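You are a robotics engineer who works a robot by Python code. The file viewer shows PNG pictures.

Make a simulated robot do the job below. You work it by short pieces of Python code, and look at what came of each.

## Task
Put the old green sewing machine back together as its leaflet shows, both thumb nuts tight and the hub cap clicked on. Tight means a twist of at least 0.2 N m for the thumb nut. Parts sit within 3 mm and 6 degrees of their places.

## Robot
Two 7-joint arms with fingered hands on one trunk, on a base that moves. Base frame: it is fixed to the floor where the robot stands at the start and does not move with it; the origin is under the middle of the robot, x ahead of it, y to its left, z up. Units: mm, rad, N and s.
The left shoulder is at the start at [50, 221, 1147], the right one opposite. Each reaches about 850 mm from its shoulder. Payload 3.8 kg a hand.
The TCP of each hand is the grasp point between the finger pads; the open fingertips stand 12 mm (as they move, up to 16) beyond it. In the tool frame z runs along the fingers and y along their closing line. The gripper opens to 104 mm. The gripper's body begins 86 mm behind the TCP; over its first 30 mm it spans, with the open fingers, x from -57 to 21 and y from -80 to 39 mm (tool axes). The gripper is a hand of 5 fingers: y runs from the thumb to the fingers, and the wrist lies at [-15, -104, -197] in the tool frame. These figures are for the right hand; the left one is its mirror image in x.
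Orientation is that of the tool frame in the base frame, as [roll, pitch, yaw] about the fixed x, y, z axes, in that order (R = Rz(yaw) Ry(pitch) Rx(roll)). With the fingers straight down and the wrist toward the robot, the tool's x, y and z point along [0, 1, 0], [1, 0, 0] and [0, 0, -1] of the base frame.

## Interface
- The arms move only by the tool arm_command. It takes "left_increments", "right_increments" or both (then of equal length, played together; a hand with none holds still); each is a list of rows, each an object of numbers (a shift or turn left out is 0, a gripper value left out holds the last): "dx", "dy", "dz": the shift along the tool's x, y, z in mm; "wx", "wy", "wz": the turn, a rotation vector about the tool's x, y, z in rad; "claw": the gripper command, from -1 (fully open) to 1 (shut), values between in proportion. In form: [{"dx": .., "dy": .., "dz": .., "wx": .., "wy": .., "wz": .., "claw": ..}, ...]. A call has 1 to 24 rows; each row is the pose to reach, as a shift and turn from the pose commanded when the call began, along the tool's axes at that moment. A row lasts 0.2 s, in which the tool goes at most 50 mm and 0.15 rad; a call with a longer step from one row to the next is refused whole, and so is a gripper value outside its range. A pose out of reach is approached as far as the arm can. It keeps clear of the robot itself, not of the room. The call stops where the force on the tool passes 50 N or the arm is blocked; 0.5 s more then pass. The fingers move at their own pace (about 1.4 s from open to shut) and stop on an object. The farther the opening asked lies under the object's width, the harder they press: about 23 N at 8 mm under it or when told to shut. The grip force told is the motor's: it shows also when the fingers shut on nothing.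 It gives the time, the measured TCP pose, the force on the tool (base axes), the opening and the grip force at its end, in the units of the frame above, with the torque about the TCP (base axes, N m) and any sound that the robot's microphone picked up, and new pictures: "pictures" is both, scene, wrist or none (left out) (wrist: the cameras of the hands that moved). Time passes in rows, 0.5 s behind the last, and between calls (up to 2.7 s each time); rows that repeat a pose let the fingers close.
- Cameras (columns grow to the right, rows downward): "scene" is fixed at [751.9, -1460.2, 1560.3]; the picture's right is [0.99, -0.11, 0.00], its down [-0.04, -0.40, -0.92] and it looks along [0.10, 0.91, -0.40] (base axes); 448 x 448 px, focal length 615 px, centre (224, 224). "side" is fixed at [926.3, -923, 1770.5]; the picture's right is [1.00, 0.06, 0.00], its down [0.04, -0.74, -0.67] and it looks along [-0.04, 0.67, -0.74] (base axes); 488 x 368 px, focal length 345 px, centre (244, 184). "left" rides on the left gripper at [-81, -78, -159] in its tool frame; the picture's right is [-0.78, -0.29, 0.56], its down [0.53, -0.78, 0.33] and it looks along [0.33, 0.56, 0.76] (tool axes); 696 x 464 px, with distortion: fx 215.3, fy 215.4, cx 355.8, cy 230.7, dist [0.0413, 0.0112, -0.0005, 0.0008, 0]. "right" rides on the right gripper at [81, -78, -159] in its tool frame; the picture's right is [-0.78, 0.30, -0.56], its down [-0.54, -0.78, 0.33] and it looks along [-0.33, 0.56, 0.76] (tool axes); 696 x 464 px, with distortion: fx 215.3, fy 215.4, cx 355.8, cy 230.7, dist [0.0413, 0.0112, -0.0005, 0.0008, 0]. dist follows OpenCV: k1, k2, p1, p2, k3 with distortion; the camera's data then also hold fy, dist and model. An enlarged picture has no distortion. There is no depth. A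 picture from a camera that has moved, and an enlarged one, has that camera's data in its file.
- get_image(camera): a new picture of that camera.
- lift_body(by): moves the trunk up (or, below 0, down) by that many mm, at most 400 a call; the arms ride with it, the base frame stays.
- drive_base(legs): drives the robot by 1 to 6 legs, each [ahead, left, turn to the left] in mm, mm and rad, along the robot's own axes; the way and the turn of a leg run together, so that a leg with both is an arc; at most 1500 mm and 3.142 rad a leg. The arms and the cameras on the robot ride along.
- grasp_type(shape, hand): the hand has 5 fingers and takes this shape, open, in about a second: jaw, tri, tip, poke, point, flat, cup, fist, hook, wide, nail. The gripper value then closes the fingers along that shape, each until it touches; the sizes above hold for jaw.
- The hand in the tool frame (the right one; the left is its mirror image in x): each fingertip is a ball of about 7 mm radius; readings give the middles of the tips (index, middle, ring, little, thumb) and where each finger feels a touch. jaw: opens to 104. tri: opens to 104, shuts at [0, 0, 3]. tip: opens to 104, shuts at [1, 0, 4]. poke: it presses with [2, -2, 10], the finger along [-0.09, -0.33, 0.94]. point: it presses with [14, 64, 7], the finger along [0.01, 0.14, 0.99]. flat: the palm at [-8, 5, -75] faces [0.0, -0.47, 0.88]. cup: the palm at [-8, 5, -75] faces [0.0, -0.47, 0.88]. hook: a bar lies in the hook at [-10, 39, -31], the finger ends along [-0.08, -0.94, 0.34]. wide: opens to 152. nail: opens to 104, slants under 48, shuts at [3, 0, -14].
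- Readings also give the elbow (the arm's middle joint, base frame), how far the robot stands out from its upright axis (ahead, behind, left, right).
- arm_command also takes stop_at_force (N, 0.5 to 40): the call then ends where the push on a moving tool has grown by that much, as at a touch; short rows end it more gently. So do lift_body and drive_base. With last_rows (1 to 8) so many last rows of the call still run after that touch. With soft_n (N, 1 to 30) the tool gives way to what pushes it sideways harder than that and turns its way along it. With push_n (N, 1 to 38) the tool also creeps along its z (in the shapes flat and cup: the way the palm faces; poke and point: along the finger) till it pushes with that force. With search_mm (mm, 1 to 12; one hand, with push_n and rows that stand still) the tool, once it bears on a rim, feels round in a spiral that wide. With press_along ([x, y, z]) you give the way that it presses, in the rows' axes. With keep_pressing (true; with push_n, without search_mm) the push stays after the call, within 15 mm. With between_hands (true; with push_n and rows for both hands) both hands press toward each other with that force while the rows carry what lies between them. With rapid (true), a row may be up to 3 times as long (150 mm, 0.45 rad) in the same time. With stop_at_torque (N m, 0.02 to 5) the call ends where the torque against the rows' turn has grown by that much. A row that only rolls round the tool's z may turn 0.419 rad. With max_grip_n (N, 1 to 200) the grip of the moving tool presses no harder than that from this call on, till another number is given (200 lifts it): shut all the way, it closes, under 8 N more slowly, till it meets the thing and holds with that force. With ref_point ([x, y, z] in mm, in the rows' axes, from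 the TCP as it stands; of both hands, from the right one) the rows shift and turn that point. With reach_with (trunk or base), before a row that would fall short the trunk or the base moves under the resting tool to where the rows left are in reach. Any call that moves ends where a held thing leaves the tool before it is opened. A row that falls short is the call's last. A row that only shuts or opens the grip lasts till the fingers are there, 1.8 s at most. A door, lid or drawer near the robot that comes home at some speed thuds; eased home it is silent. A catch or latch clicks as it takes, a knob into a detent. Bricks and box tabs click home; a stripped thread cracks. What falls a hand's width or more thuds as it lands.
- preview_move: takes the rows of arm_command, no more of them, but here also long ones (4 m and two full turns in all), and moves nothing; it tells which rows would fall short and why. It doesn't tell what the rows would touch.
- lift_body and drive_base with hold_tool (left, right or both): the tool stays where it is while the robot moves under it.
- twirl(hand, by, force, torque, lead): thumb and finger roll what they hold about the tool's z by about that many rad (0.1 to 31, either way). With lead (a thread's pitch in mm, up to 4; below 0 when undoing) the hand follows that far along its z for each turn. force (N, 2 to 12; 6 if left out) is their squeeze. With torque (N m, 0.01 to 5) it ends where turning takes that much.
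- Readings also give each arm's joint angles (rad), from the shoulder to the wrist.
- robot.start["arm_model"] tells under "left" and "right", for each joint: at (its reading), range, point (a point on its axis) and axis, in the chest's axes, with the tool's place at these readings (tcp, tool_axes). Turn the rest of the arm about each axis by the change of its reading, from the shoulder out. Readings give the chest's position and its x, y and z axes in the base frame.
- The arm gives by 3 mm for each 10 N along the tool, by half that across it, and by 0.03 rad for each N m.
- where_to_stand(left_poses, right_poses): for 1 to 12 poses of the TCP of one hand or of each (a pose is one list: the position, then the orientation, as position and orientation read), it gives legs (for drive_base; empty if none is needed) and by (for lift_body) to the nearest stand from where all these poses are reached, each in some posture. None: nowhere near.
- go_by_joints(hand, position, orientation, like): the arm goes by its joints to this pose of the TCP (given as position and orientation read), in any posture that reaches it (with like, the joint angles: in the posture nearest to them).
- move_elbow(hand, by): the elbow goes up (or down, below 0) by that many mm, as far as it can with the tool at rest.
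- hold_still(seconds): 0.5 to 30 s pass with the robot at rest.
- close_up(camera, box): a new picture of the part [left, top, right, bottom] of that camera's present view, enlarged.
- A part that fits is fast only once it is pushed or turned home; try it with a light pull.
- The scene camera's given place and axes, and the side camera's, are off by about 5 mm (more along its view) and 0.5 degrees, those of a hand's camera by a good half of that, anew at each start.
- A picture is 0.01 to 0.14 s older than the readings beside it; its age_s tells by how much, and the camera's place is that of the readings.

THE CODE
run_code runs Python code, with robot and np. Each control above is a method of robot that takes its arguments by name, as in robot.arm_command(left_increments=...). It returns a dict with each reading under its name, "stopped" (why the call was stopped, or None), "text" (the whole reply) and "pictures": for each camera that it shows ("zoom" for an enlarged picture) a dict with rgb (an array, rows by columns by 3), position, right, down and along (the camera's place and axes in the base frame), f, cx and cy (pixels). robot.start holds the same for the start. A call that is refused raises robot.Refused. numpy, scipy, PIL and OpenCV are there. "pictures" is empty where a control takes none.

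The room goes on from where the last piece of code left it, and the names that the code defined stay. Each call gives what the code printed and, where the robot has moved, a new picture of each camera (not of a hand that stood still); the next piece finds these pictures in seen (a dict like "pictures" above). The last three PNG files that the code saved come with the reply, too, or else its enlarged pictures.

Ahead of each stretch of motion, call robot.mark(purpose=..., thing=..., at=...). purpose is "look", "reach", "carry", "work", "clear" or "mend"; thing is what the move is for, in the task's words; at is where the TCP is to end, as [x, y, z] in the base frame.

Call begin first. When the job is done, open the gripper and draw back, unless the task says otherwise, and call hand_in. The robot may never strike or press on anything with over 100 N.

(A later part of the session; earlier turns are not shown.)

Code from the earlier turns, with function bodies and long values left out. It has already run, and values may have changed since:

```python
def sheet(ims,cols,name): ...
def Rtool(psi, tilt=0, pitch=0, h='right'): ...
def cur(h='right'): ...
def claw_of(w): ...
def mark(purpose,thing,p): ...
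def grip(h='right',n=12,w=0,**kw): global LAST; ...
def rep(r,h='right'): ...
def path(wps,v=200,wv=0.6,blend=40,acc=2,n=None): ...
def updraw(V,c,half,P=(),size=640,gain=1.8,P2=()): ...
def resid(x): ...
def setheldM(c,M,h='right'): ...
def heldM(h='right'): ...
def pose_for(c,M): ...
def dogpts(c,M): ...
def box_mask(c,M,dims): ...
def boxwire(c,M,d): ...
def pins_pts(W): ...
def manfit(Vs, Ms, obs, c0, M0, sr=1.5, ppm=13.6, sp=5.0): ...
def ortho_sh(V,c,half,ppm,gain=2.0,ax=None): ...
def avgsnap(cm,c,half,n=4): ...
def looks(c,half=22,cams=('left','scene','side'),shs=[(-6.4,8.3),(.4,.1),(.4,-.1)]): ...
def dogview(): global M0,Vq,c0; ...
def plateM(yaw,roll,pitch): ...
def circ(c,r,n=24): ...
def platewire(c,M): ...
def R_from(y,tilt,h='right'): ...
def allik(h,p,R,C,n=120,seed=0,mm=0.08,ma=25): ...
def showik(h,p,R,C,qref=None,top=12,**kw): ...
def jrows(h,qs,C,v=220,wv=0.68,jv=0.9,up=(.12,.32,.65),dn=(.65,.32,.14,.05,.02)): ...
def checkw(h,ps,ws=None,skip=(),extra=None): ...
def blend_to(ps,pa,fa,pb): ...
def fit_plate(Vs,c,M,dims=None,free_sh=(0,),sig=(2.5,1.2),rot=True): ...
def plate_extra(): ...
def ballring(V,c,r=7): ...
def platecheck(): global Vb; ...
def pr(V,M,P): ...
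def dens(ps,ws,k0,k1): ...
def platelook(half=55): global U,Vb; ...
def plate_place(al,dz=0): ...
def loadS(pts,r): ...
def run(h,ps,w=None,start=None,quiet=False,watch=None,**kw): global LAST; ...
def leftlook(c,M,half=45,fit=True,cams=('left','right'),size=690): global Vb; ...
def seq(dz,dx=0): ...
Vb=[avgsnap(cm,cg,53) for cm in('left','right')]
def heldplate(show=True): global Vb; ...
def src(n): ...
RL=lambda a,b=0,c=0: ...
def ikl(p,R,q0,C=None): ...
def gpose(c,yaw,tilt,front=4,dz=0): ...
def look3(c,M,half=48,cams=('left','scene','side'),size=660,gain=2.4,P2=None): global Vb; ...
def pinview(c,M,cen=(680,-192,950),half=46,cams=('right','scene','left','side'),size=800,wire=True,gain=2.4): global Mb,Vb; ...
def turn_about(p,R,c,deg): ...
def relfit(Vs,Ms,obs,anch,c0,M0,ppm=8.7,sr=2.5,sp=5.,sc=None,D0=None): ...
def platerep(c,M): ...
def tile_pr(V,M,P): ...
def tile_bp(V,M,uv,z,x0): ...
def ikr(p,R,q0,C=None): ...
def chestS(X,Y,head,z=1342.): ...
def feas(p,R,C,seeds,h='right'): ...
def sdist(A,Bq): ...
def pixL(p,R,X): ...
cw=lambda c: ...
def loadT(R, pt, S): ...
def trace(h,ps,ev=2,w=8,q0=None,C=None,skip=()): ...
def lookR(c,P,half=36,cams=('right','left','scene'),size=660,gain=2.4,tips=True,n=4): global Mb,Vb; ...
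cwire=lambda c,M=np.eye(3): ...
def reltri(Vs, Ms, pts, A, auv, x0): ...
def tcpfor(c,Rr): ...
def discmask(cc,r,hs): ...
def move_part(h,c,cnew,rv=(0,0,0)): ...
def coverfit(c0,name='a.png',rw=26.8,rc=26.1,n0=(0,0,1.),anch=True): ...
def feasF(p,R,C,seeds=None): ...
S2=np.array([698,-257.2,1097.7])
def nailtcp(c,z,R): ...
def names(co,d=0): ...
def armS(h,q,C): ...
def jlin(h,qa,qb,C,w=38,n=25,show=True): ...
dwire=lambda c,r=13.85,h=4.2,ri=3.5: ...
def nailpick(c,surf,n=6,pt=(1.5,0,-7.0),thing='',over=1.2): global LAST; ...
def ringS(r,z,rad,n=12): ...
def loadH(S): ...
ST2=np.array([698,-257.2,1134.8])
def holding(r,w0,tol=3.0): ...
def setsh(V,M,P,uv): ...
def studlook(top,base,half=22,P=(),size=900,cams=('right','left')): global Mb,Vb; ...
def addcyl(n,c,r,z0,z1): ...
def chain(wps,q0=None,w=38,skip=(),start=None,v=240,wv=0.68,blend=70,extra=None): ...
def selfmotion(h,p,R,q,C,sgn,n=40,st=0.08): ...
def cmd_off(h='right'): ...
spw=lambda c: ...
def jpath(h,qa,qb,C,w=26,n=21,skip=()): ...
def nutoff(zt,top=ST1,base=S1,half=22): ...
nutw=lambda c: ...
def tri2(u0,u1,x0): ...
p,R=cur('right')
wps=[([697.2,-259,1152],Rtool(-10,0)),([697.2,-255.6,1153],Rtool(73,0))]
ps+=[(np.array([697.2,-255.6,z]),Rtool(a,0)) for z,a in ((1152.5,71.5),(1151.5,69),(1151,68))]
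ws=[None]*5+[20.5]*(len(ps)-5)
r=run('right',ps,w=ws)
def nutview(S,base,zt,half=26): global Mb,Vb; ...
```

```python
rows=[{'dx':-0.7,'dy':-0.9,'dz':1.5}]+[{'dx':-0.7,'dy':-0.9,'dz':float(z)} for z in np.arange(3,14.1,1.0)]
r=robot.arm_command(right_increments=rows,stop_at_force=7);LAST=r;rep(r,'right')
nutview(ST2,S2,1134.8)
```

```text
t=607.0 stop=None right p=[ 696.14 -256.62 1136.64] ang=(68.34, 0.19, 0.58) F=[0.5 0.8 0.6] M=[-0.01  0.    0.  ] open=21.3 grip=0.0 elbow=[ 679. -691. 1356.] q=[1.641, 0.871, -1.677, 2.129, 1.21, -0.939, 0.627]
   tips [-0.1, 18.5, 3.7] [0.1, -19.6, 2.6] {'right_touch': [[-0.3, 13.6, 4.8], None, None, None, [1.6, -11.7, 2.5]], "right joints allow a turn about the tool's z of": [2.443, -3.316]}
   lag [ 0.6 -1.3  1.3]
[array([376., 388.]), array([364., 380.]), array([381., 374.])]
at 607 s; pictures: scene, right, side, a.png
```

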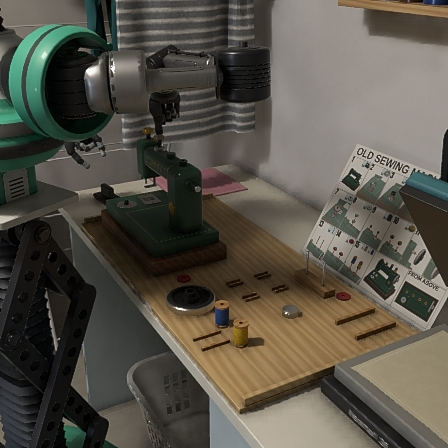

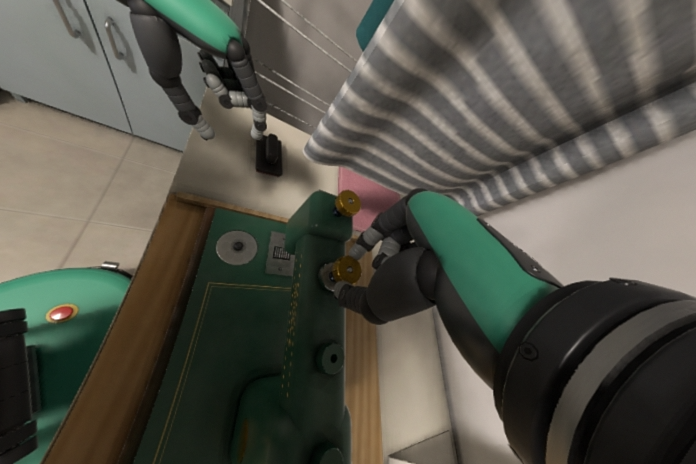

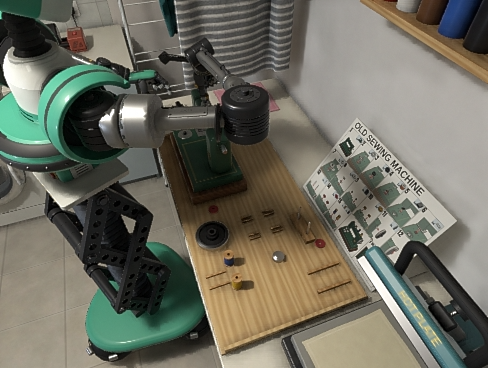

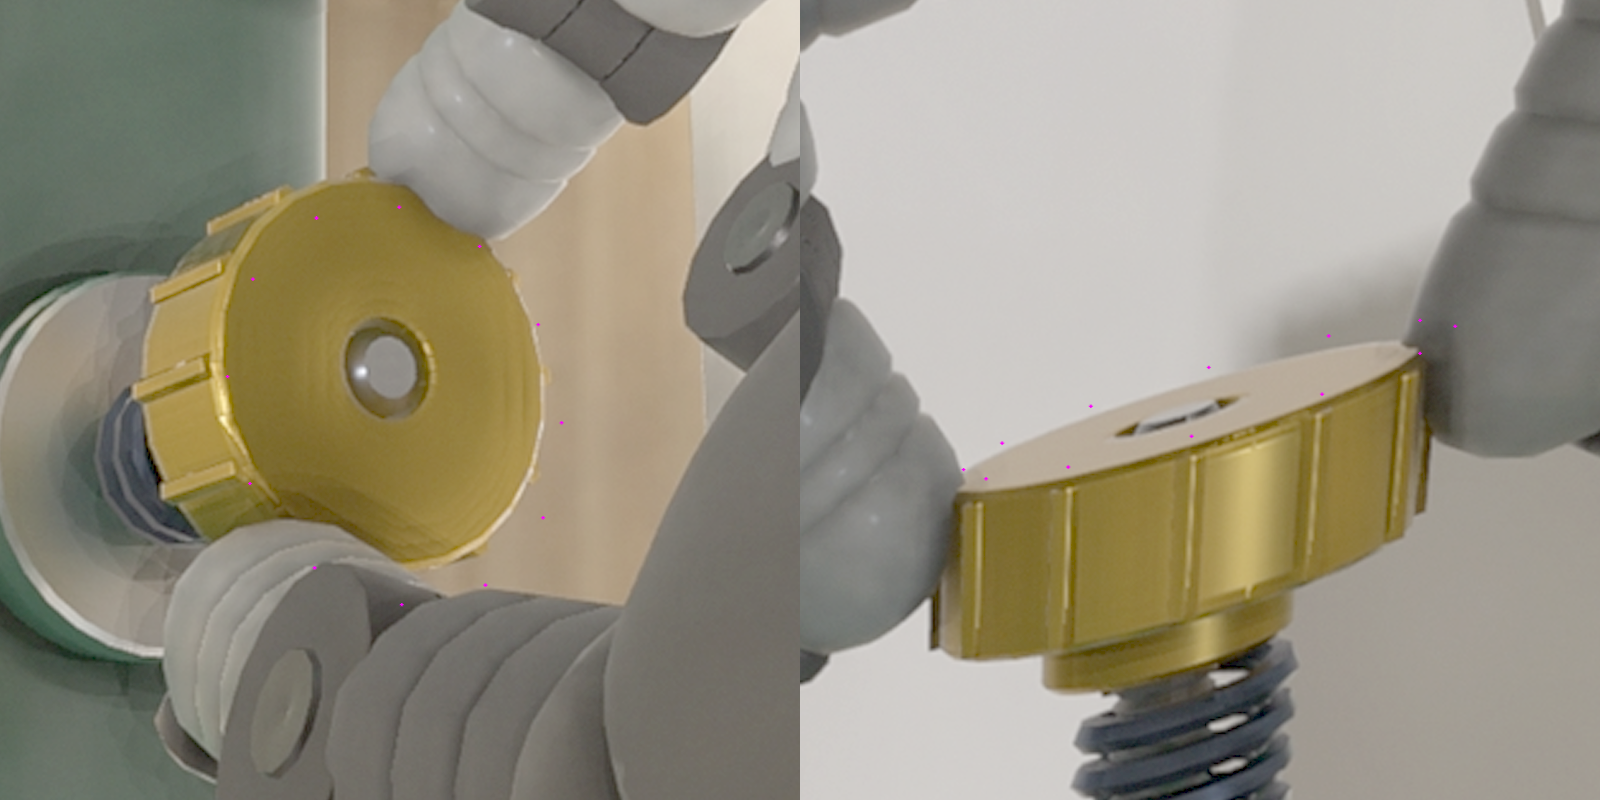

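```python
r=grip('right',4)
rows=[{'dy':0.8*f,'dz':-5.2*f} for f in (0.25,0.5,0.75,1,1)]
r=robot.arm_command(right_increments=rows,max_grip_n=4);LAST=r;rep(r,'right')
nutview(ST2,S2,1134.5)
```

```text
t=607.7 stop=None right p=[ 696.24 -256.76 1136.22] ang=(68.33, 0.2, 0.55) F=[-0.1  0.7  1. ] M=[ 0.02 -0.03  0.05] open=22.8 grip=3.8 elbow=[ 679. -691. 1356.] q=[1.641, 0.871, -1.679, 2.129, 1.208, -0.939, 0.627]
   tips [-0.1, 18.5, 3.7] [0.5, -17.6, 3.0] {'right_mean force': [-0.26, 0.83, 1.45], 'right_touch': [[-0.9, 14.2, 3.4], None, None, None, [0.8, -11.6, 3.2]], "right joints allow a turn about the tool's z of": [2.443, -3.316]}
   lag [ 0.6 -1.1  1.8]
t=608.9 stop=None right p=[ 696.04 -257.46 1142.21] ang=(68.37, 0.23, 0.59) F=[1.2 0.1 1.7] M=[-0.01 -0.02  0.02] open=19.6 grip=4.2 elbow=[ 681. -689. 1360.] q=[1.649, 0.871, -1.669, 2.128, 1.223, -0.948, 0.621]
   tips [1.2, 13.0, 2.4] [0.9, -14.2, 1.5] {'right_touch': [[0.9, 14.1, 8.5], None, None, None, [1.0, -13.1, 9.2]], "right joints allow a turn about the tool's z of": [2.443, -3.316]}
   lag [0.9 0.4 0.6]
[array([375., 400.]), array([363., 392.]), array([380., 386.])]
at 609 s; pictures: scene, right, side, a.png
```

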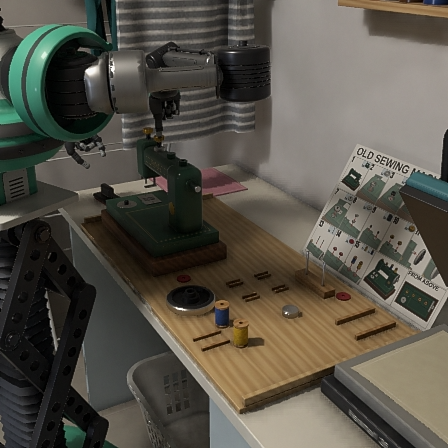

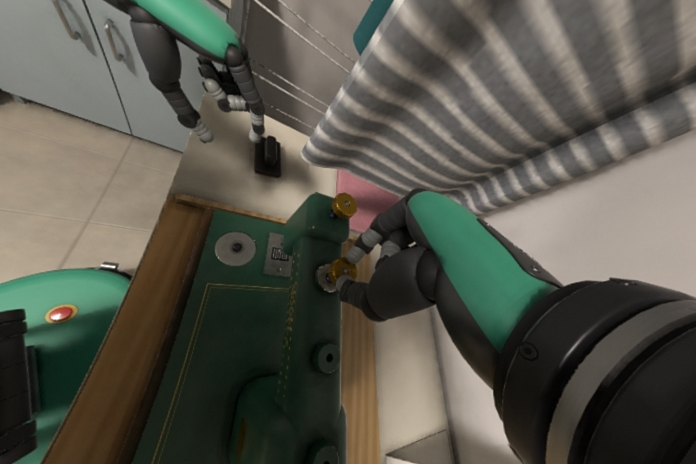

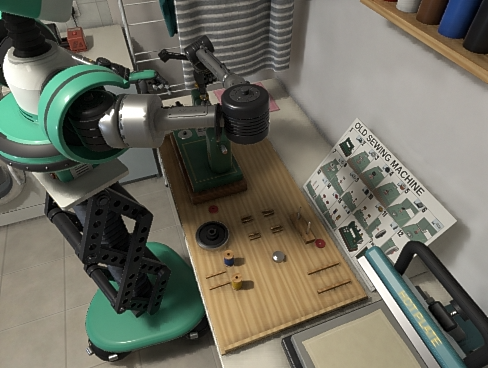

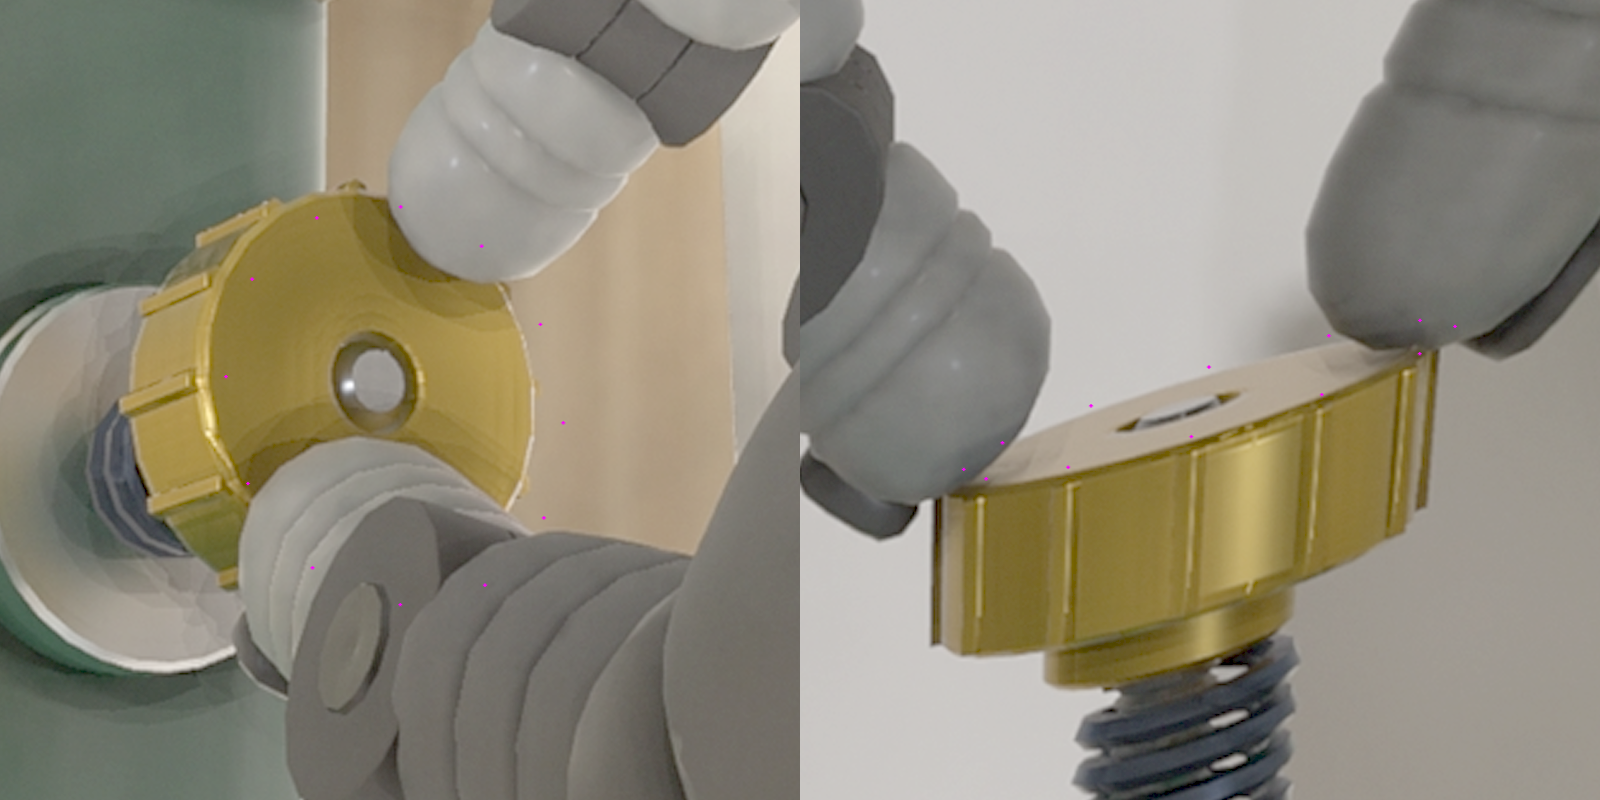

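```python
r=robot.arm_command(right_increments=[{'dz':0.0}]*8,push_n=24,keep_pressing=True,max_grip_n=4);LAST=r;rep(r,'right')
nutview(ST2,S2,1134.5)
```

```text
t=610.7 stop=None right p=[ 695.78 -256.69 1142.9 ] ang=(68.19, 0.48, 1.04) F=[-0.3 -4.5 24.4] M=[-0.14  0.03 -0.04] open=16.8 grip=4.2 elbow=[ 682. -690. 1356.] q=[1.642, 0.867, -1.665, 2.124, 1.21, -0.946, 0.627]
   tips [1.0, 12.1, 2.5] [0.4, -12.7, 2.0] {'right_mean force': [1.34, -2.33, 20.3], 'right_still pressing with': 24, 'right_touch': [[1.2, 12.2, 9.2], None, None, None, [0.3, -12.7, 8.7]], "right joints allow a turn about the tool's z of": [2.443, -3.316]}
   lag [  1.5  -0.5 -12. ]
[array([373., 387.]), array([361., 379.]), array([378., 373.])]
at 611 s; pictures: scene, right, side, a.png
```

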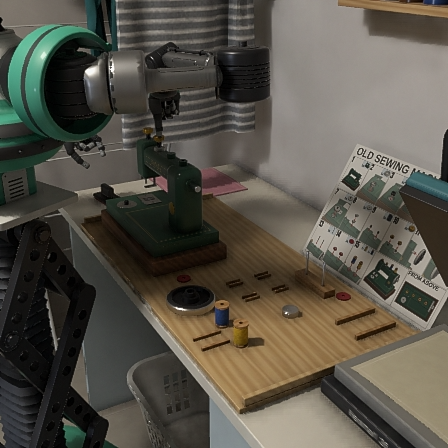

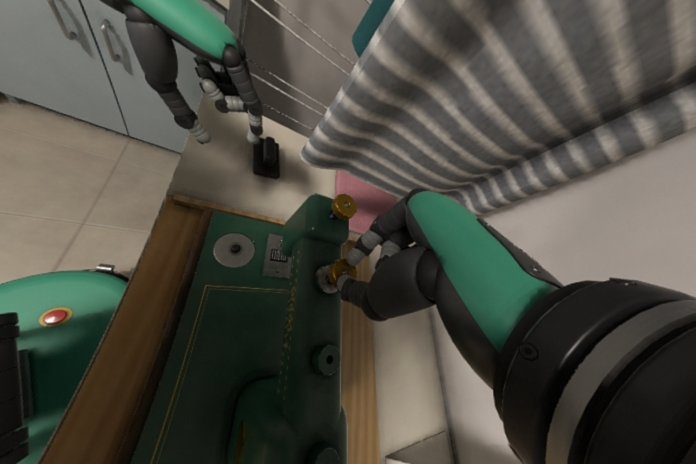

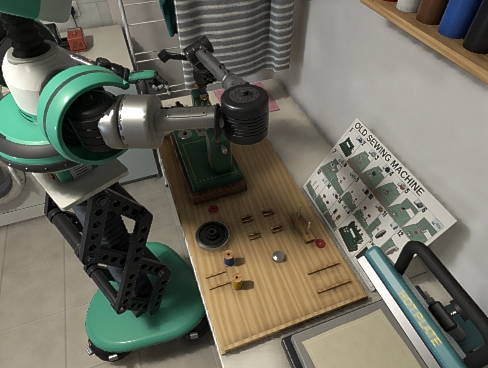

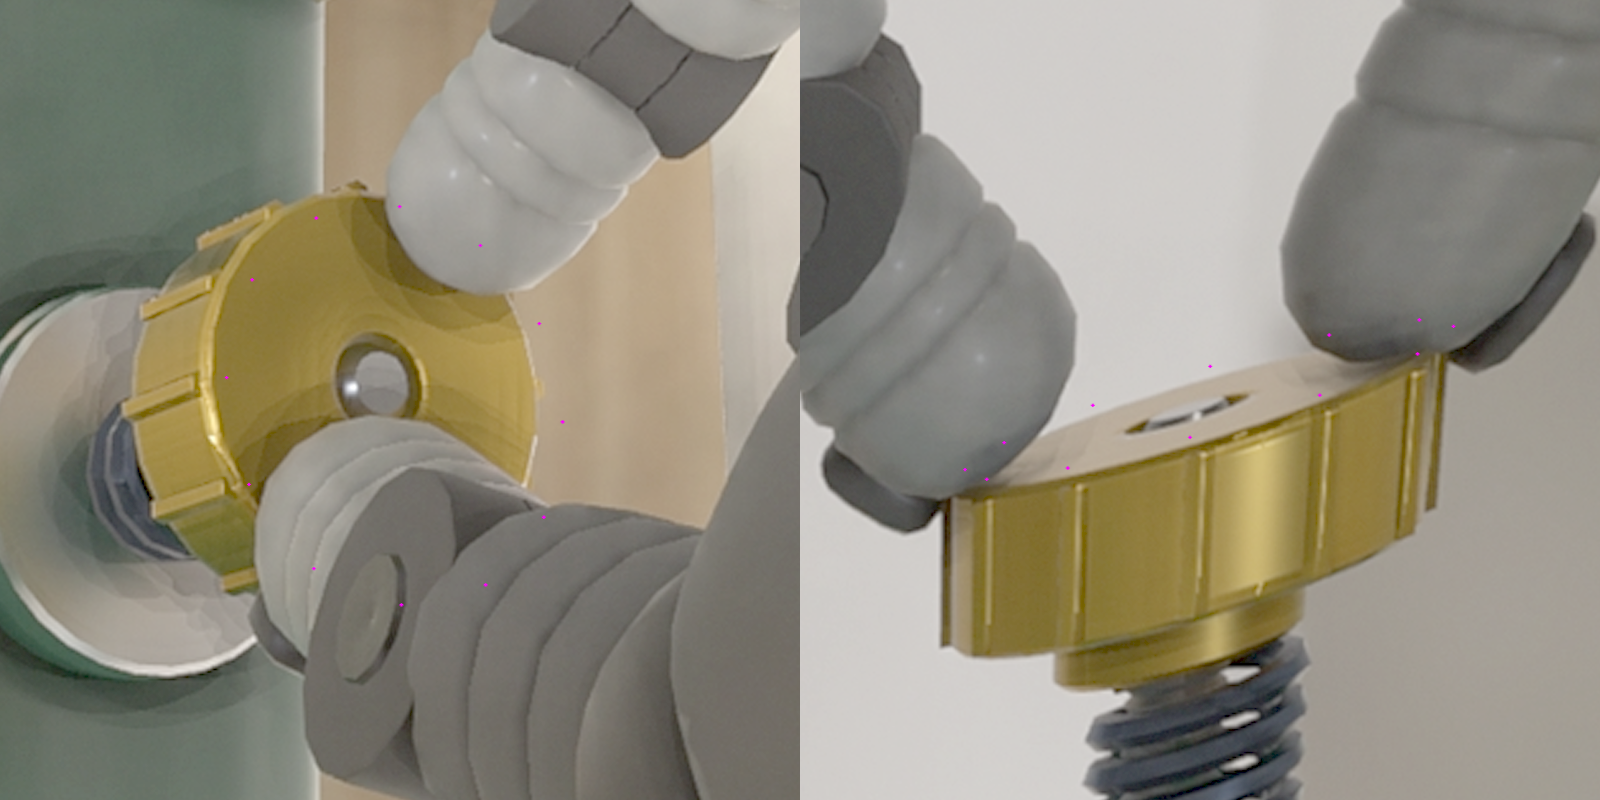

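```python
rows=[{'wz':0.0}]*5+[{'wz':0.03*k} for k in range(1,11)]
r=robot.arm_command(right_increments=rows,push_n=36,keep_pressing=True,stop_at_torque=0.3,max_grip_n=4);LAST=r;rep(r,'right')
nutview(ST2,S2,1134.5)
```

```text
t=614.2 stop=None right p=[ 696.08 -254.13 1141.3 ] ang=(51.5, 0.44, 1.58) F=[-3.4 -1.  34.8] M=[-0.13  0.01  0.11] open=17.4 grip=4.1 elbow=[ 688. -676. 1354.] q=[1.621, 0.813, -1.648, 2.176, 1.002, -1.129, 1.04]
   tips [1.1, 11.4, 2.7] [-4.7, -12.7, 2.6] {'right_still pressing with': 36, 'right_touch': [[0.2, 11.1, 9.2], None, None, None, [-4.8, -13.5, 8.3]], "right joints allow a turn about the tool's z of": [2.094, -3.665]}
   lag [  1.4  -3.3 -17.2]
[array([366., 357.]), array([354., 349.]), array([371., 343.])]
at 614 s; pictures: scene, right, side, a.png
```

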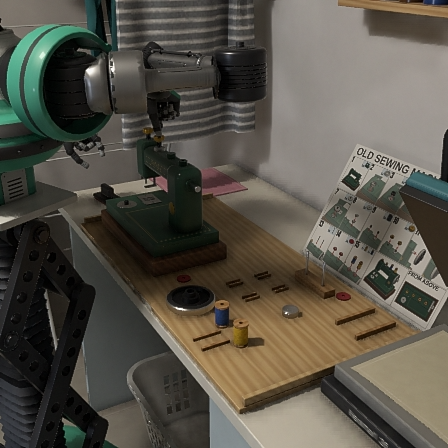

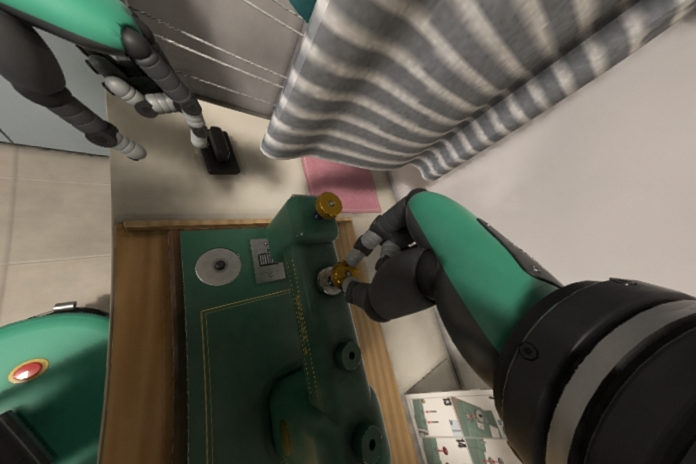

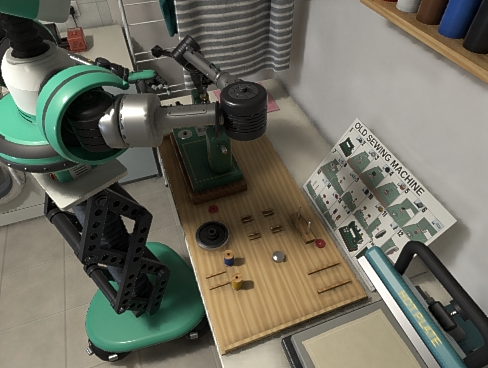

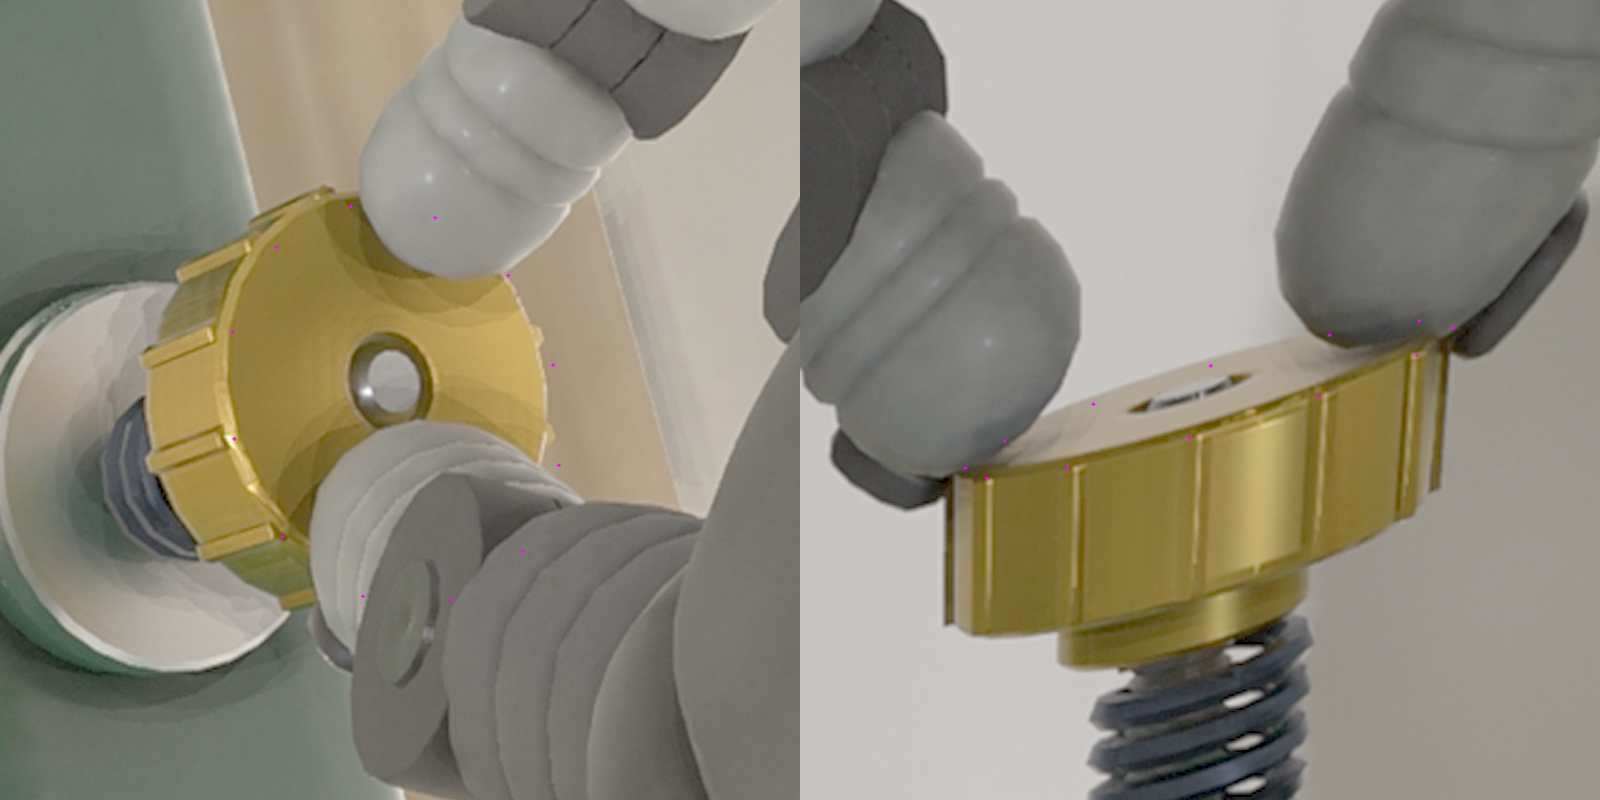

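```python
rows=[{'wz':0.03*k} for k in range(1,9)]
r=robot.arm_command(right_increments=rows,push_n=36,keep_pressing=True,stop_at_torque=0.2,max_grip_n=4);LAST=r;rep(r,'right')
nutview(ST2,S2,1134.5)
```

```text
t=616.1 stop=None right p=[ 695.62 -253.83 1143.31] ang=(37.89, -0.19, 1.71) F=[-2.6  1.7 35.6] M=[-0.11 -0.02  0.19] open=16.7 grip=4.2 elbow=[ 690. -653. 1351.] q=[1.604, 0.75, -1.632, 2.185, 0.918, -1.304, 1.314]
   tips [1.1, 11.4, 2.7] [-6.5, -12.7, 1.0] {'right_still pressing with': 36, 'right_touch': [[-0.8, 10.7, 9.2], None, None, None, [-7.2, -12.6, 8.2]], "right joints allow a turn about the tool's z of": [1.92, -3.84]}
   lag [  2.1  -3.3 -19.2]
[array([352., 364.]), array([339., 356.]), array([357., 350.])]
at 616 s; pictures: scene, right, side, a.png
```

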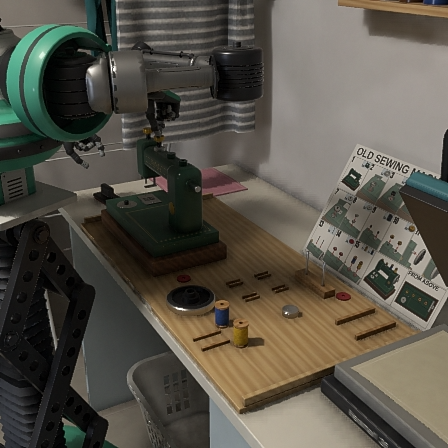

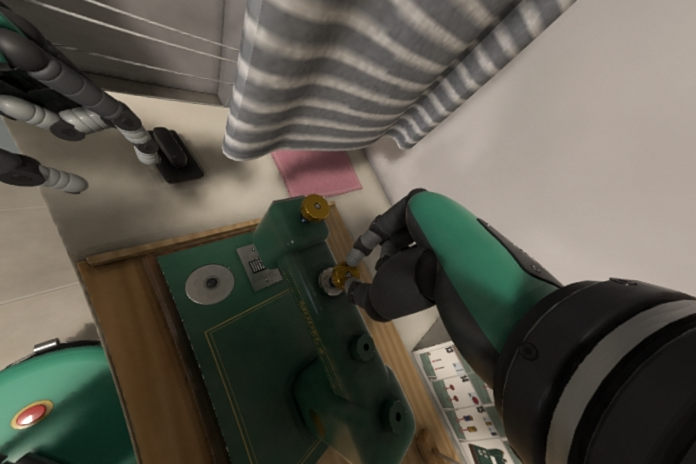

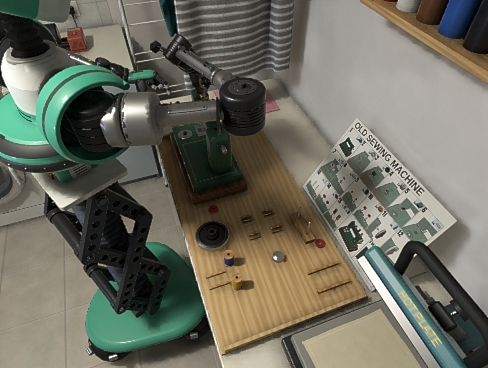

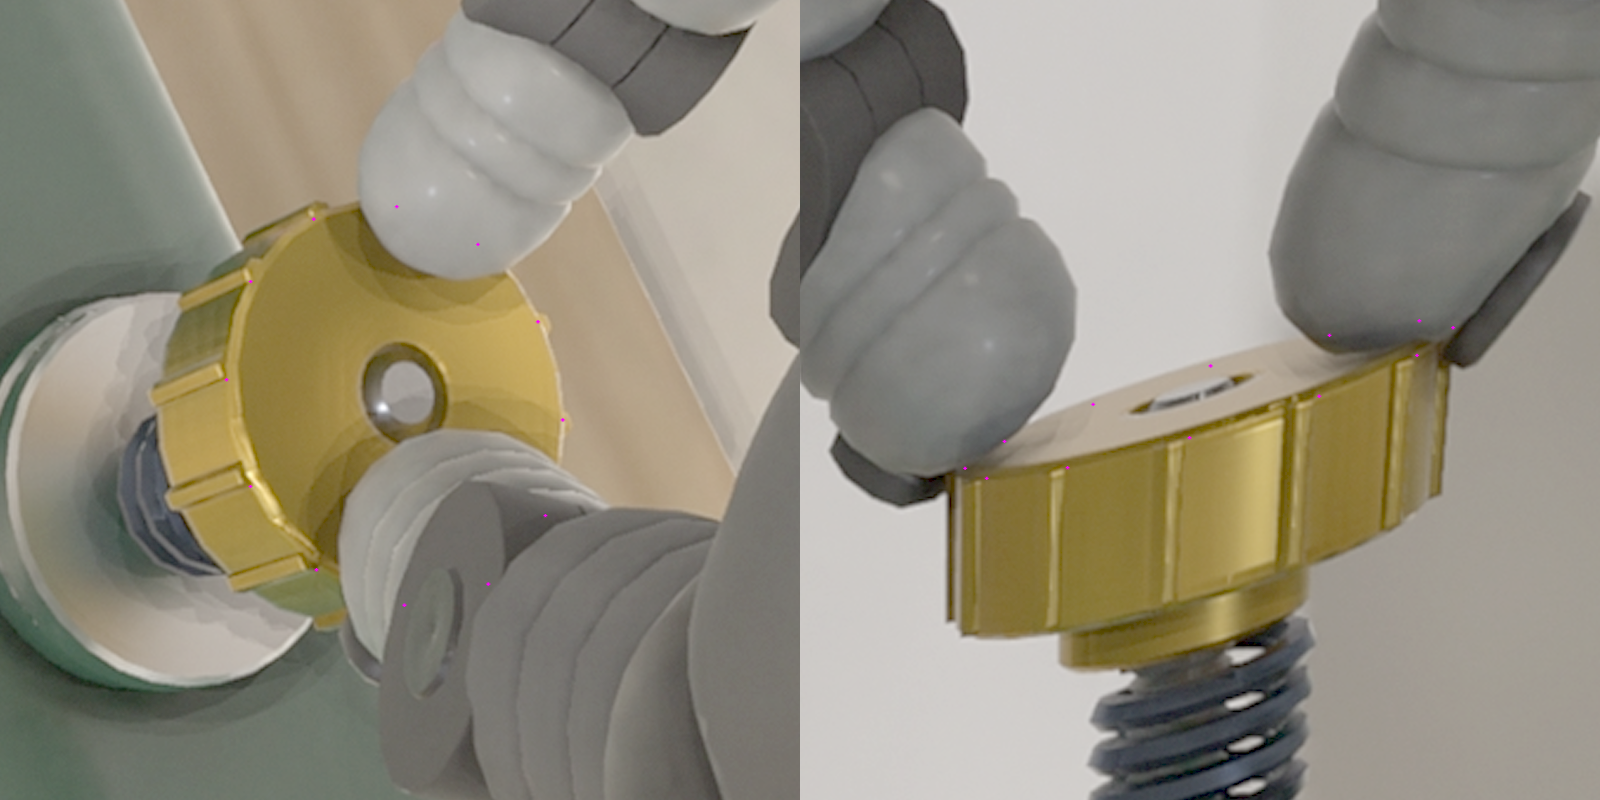

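```python
rows=[{'wz':0.03*k} for k in range(1,10)]
r=robot.arm_command(right_increments=rows,push_n=37,keep_pressing=True,stop_at_torque=0.13,max_grip_n=4);LAST=r;rep(r,'right')
nutview(ST2,S2,1134.5)
```

```text
t=618.4 stop=None right p=[ 695.95 -251.14 1142.21] ang=(22.11, -0.64, 1.45) F=[-1.   4.5 36. ] M=[-0.16  0.01  0.22] open=17.5 grip=4.3 elbow=[ 695. -630. 1347.] q=[1.587, 0.651, -1.613, 2.154, 0.888, -1.518, 1.585]
   tips [1.9, 10.8, 3.1] [-9.3, -12.2, 0.8] {'right_still pressing with': 37, 'right_touch': [[-0.7, 9.6, 9.0], None, None, None, [-9.1, -11.3, 8.4]], "right joints allow a turn about the tool's z of": [1.571, -4.189]}
   lag [  1.5  -5.9 -19.6]
[array([324., 345.]), array([312., 338.]), array([329., 332.])]
at 618 s; pictures: scene, right, side, a.png
```

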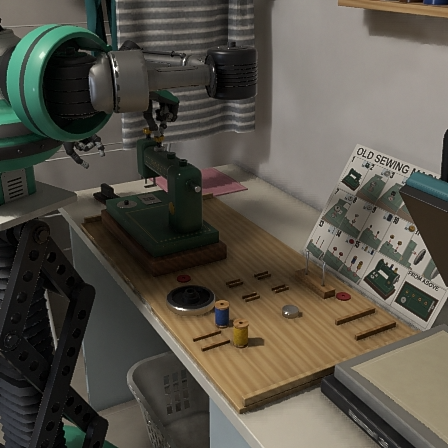

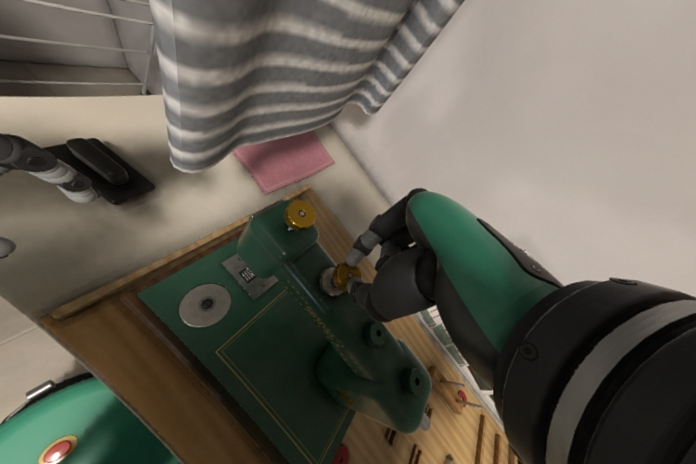

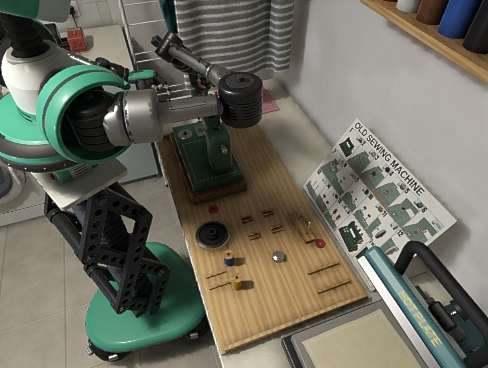

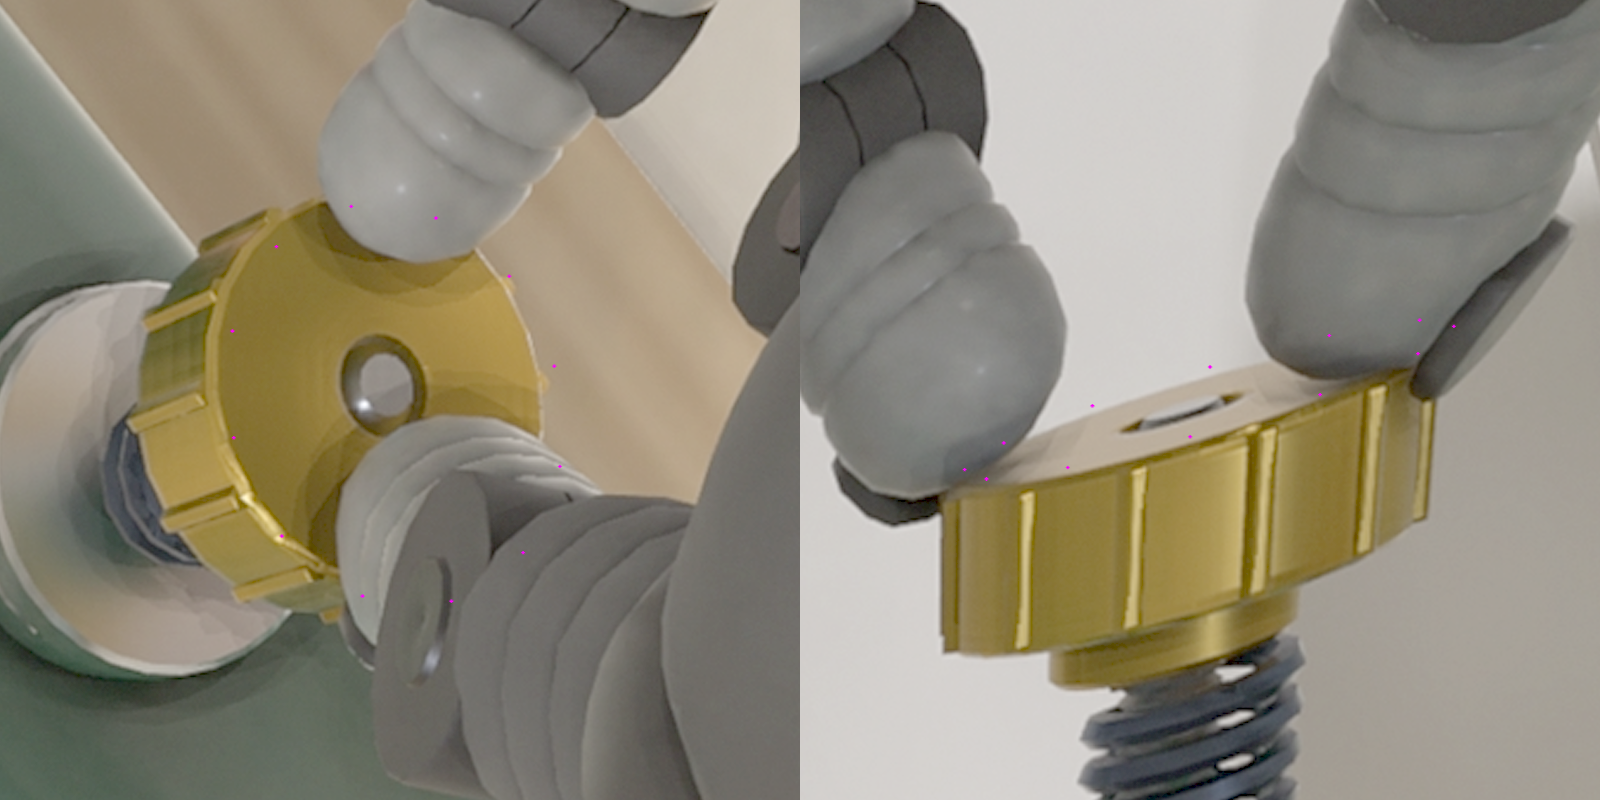

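```python
rows=[{'wz':0.03*k} for k in range(1,10)]
r=robot.arm_command(right_increments=rows,push_n=37,keep_pressing=True,stop_at_torque=0.12,max_grip_n=4);LAST=r;rep(r,'right')
nutview(ST2,S2,1134.5)
```

```text
t=620.5 stop=None right p=[ 697.01 -251.6  1141.9 ] ang=(6.91, -0.69, 1.28) F=[ 1.7  3.4 37.7] M=[-0.18  0.02  0.22] open=17.2 grip=3.6 elbow=[ 697. -599. 1343.] q=[1.564, 0.548, -1.592, 2.089, 0.901, -1.717, 1.815]
   tips [1.1, 10.8, 2.8] [-10.7, -11.2, -0.4] {'right_still pressing with': 37, 'right_touch': [[-0.3, 10.0, 8.3], None, None, None, [-9.8, -11.7, 8.8]], "right joints allow a turn about the tool's z of": [1.396, -4.363]}
   lag [  0.8  -5.6 -19.5]
[array([329., 360.]), array([317., 353.]), array([334., 346.])]
at 620 s; pictures: scene, right, side, a.png
```

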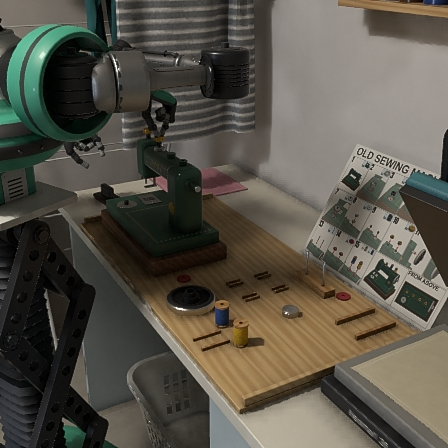

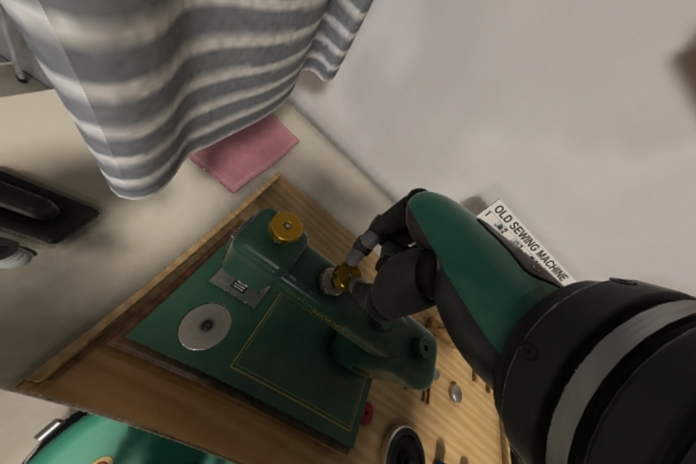

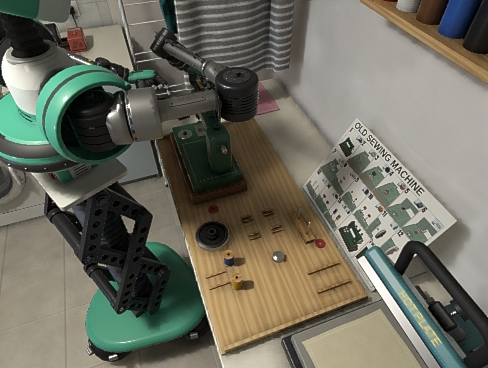

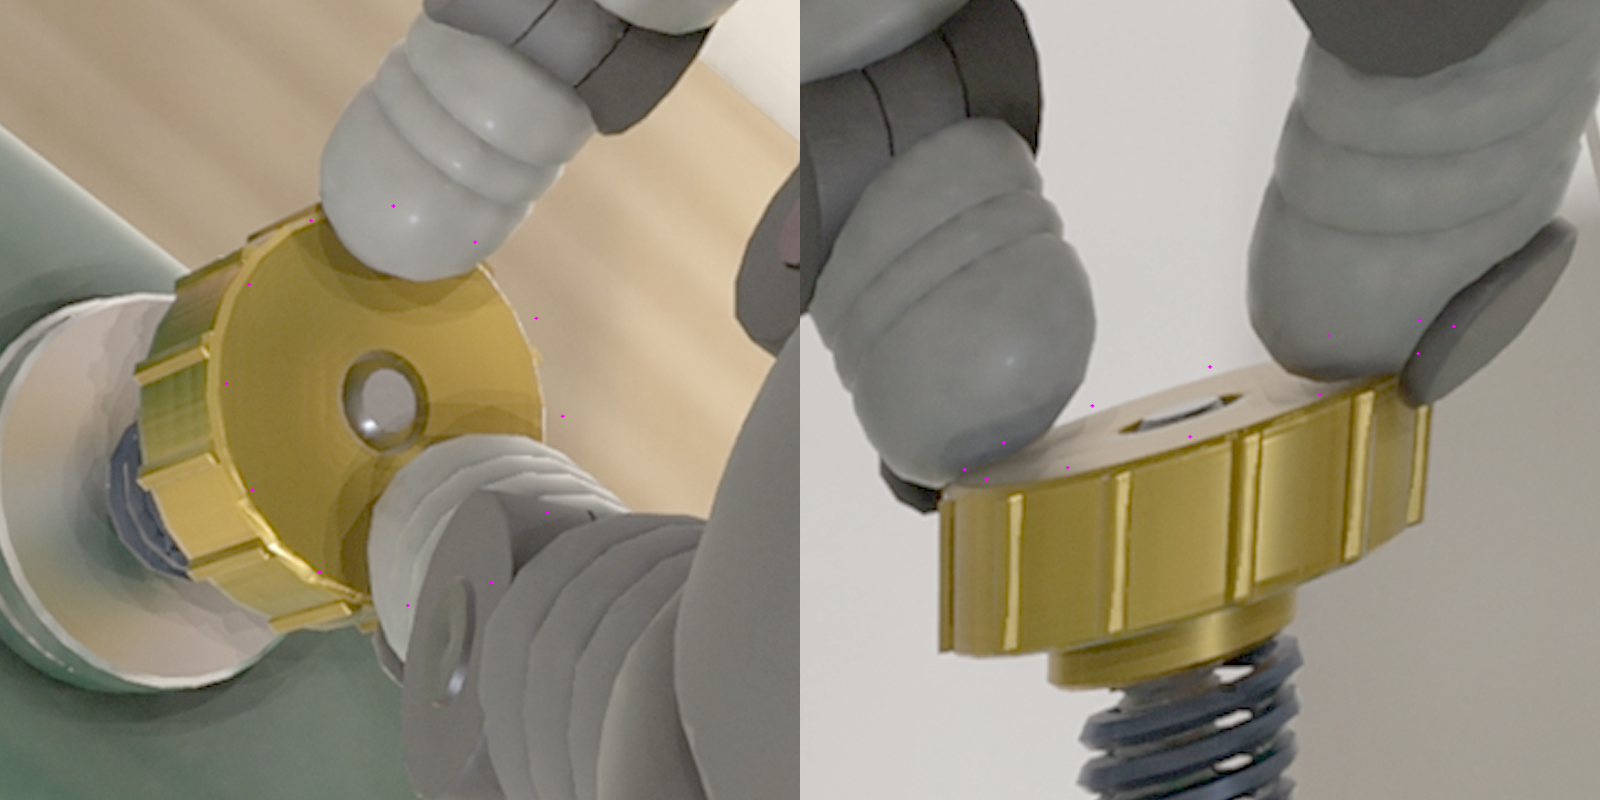

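```python
rows=[{'dz':3.8*f,'wx':0.02*f} for f in (0.35,0.7,1)]+[{'dz':3.8,'wx':0.02,'wz':0.03*k} for k in range(1,8)]
r=robot.arm_command(right_increments=rows,stop_at_torque=0.14,max_grip_n=4);LAST=r;rep(r,'right')
nutview(ST2,S2,1134.5)
```

```text
t=622.9 stop=None right p=[ 698.77 -252.63 1140.93] ang=(-5.48, -0.8, 0.26) F=[ 3.3  4.3 43.8] M=[-0.2   0.07  0.22] open=17.3 grip=3.3 elbow=[ 696. -581. 1340.] q=[1.541, 0.473, -1.574, 2.009, 0.942, -1.845, 1.986]
   tips [2.5, 10.6, 2.3] [-10.9, -11.3, 0.3] {'right_touch': [[0.5, 9.0, 7.9], None, None, None, [-10.5, -12.6, 8.4]], "right joints allow a turn about the tool's z of": [1.222, -4.538]}
   lag [ -0.8  -5.  -21.8]
[array([344., 361.]), array([332., 354.]), array([349., 347.])]
at 623 s; pictures: scene, right, side, a.png
```

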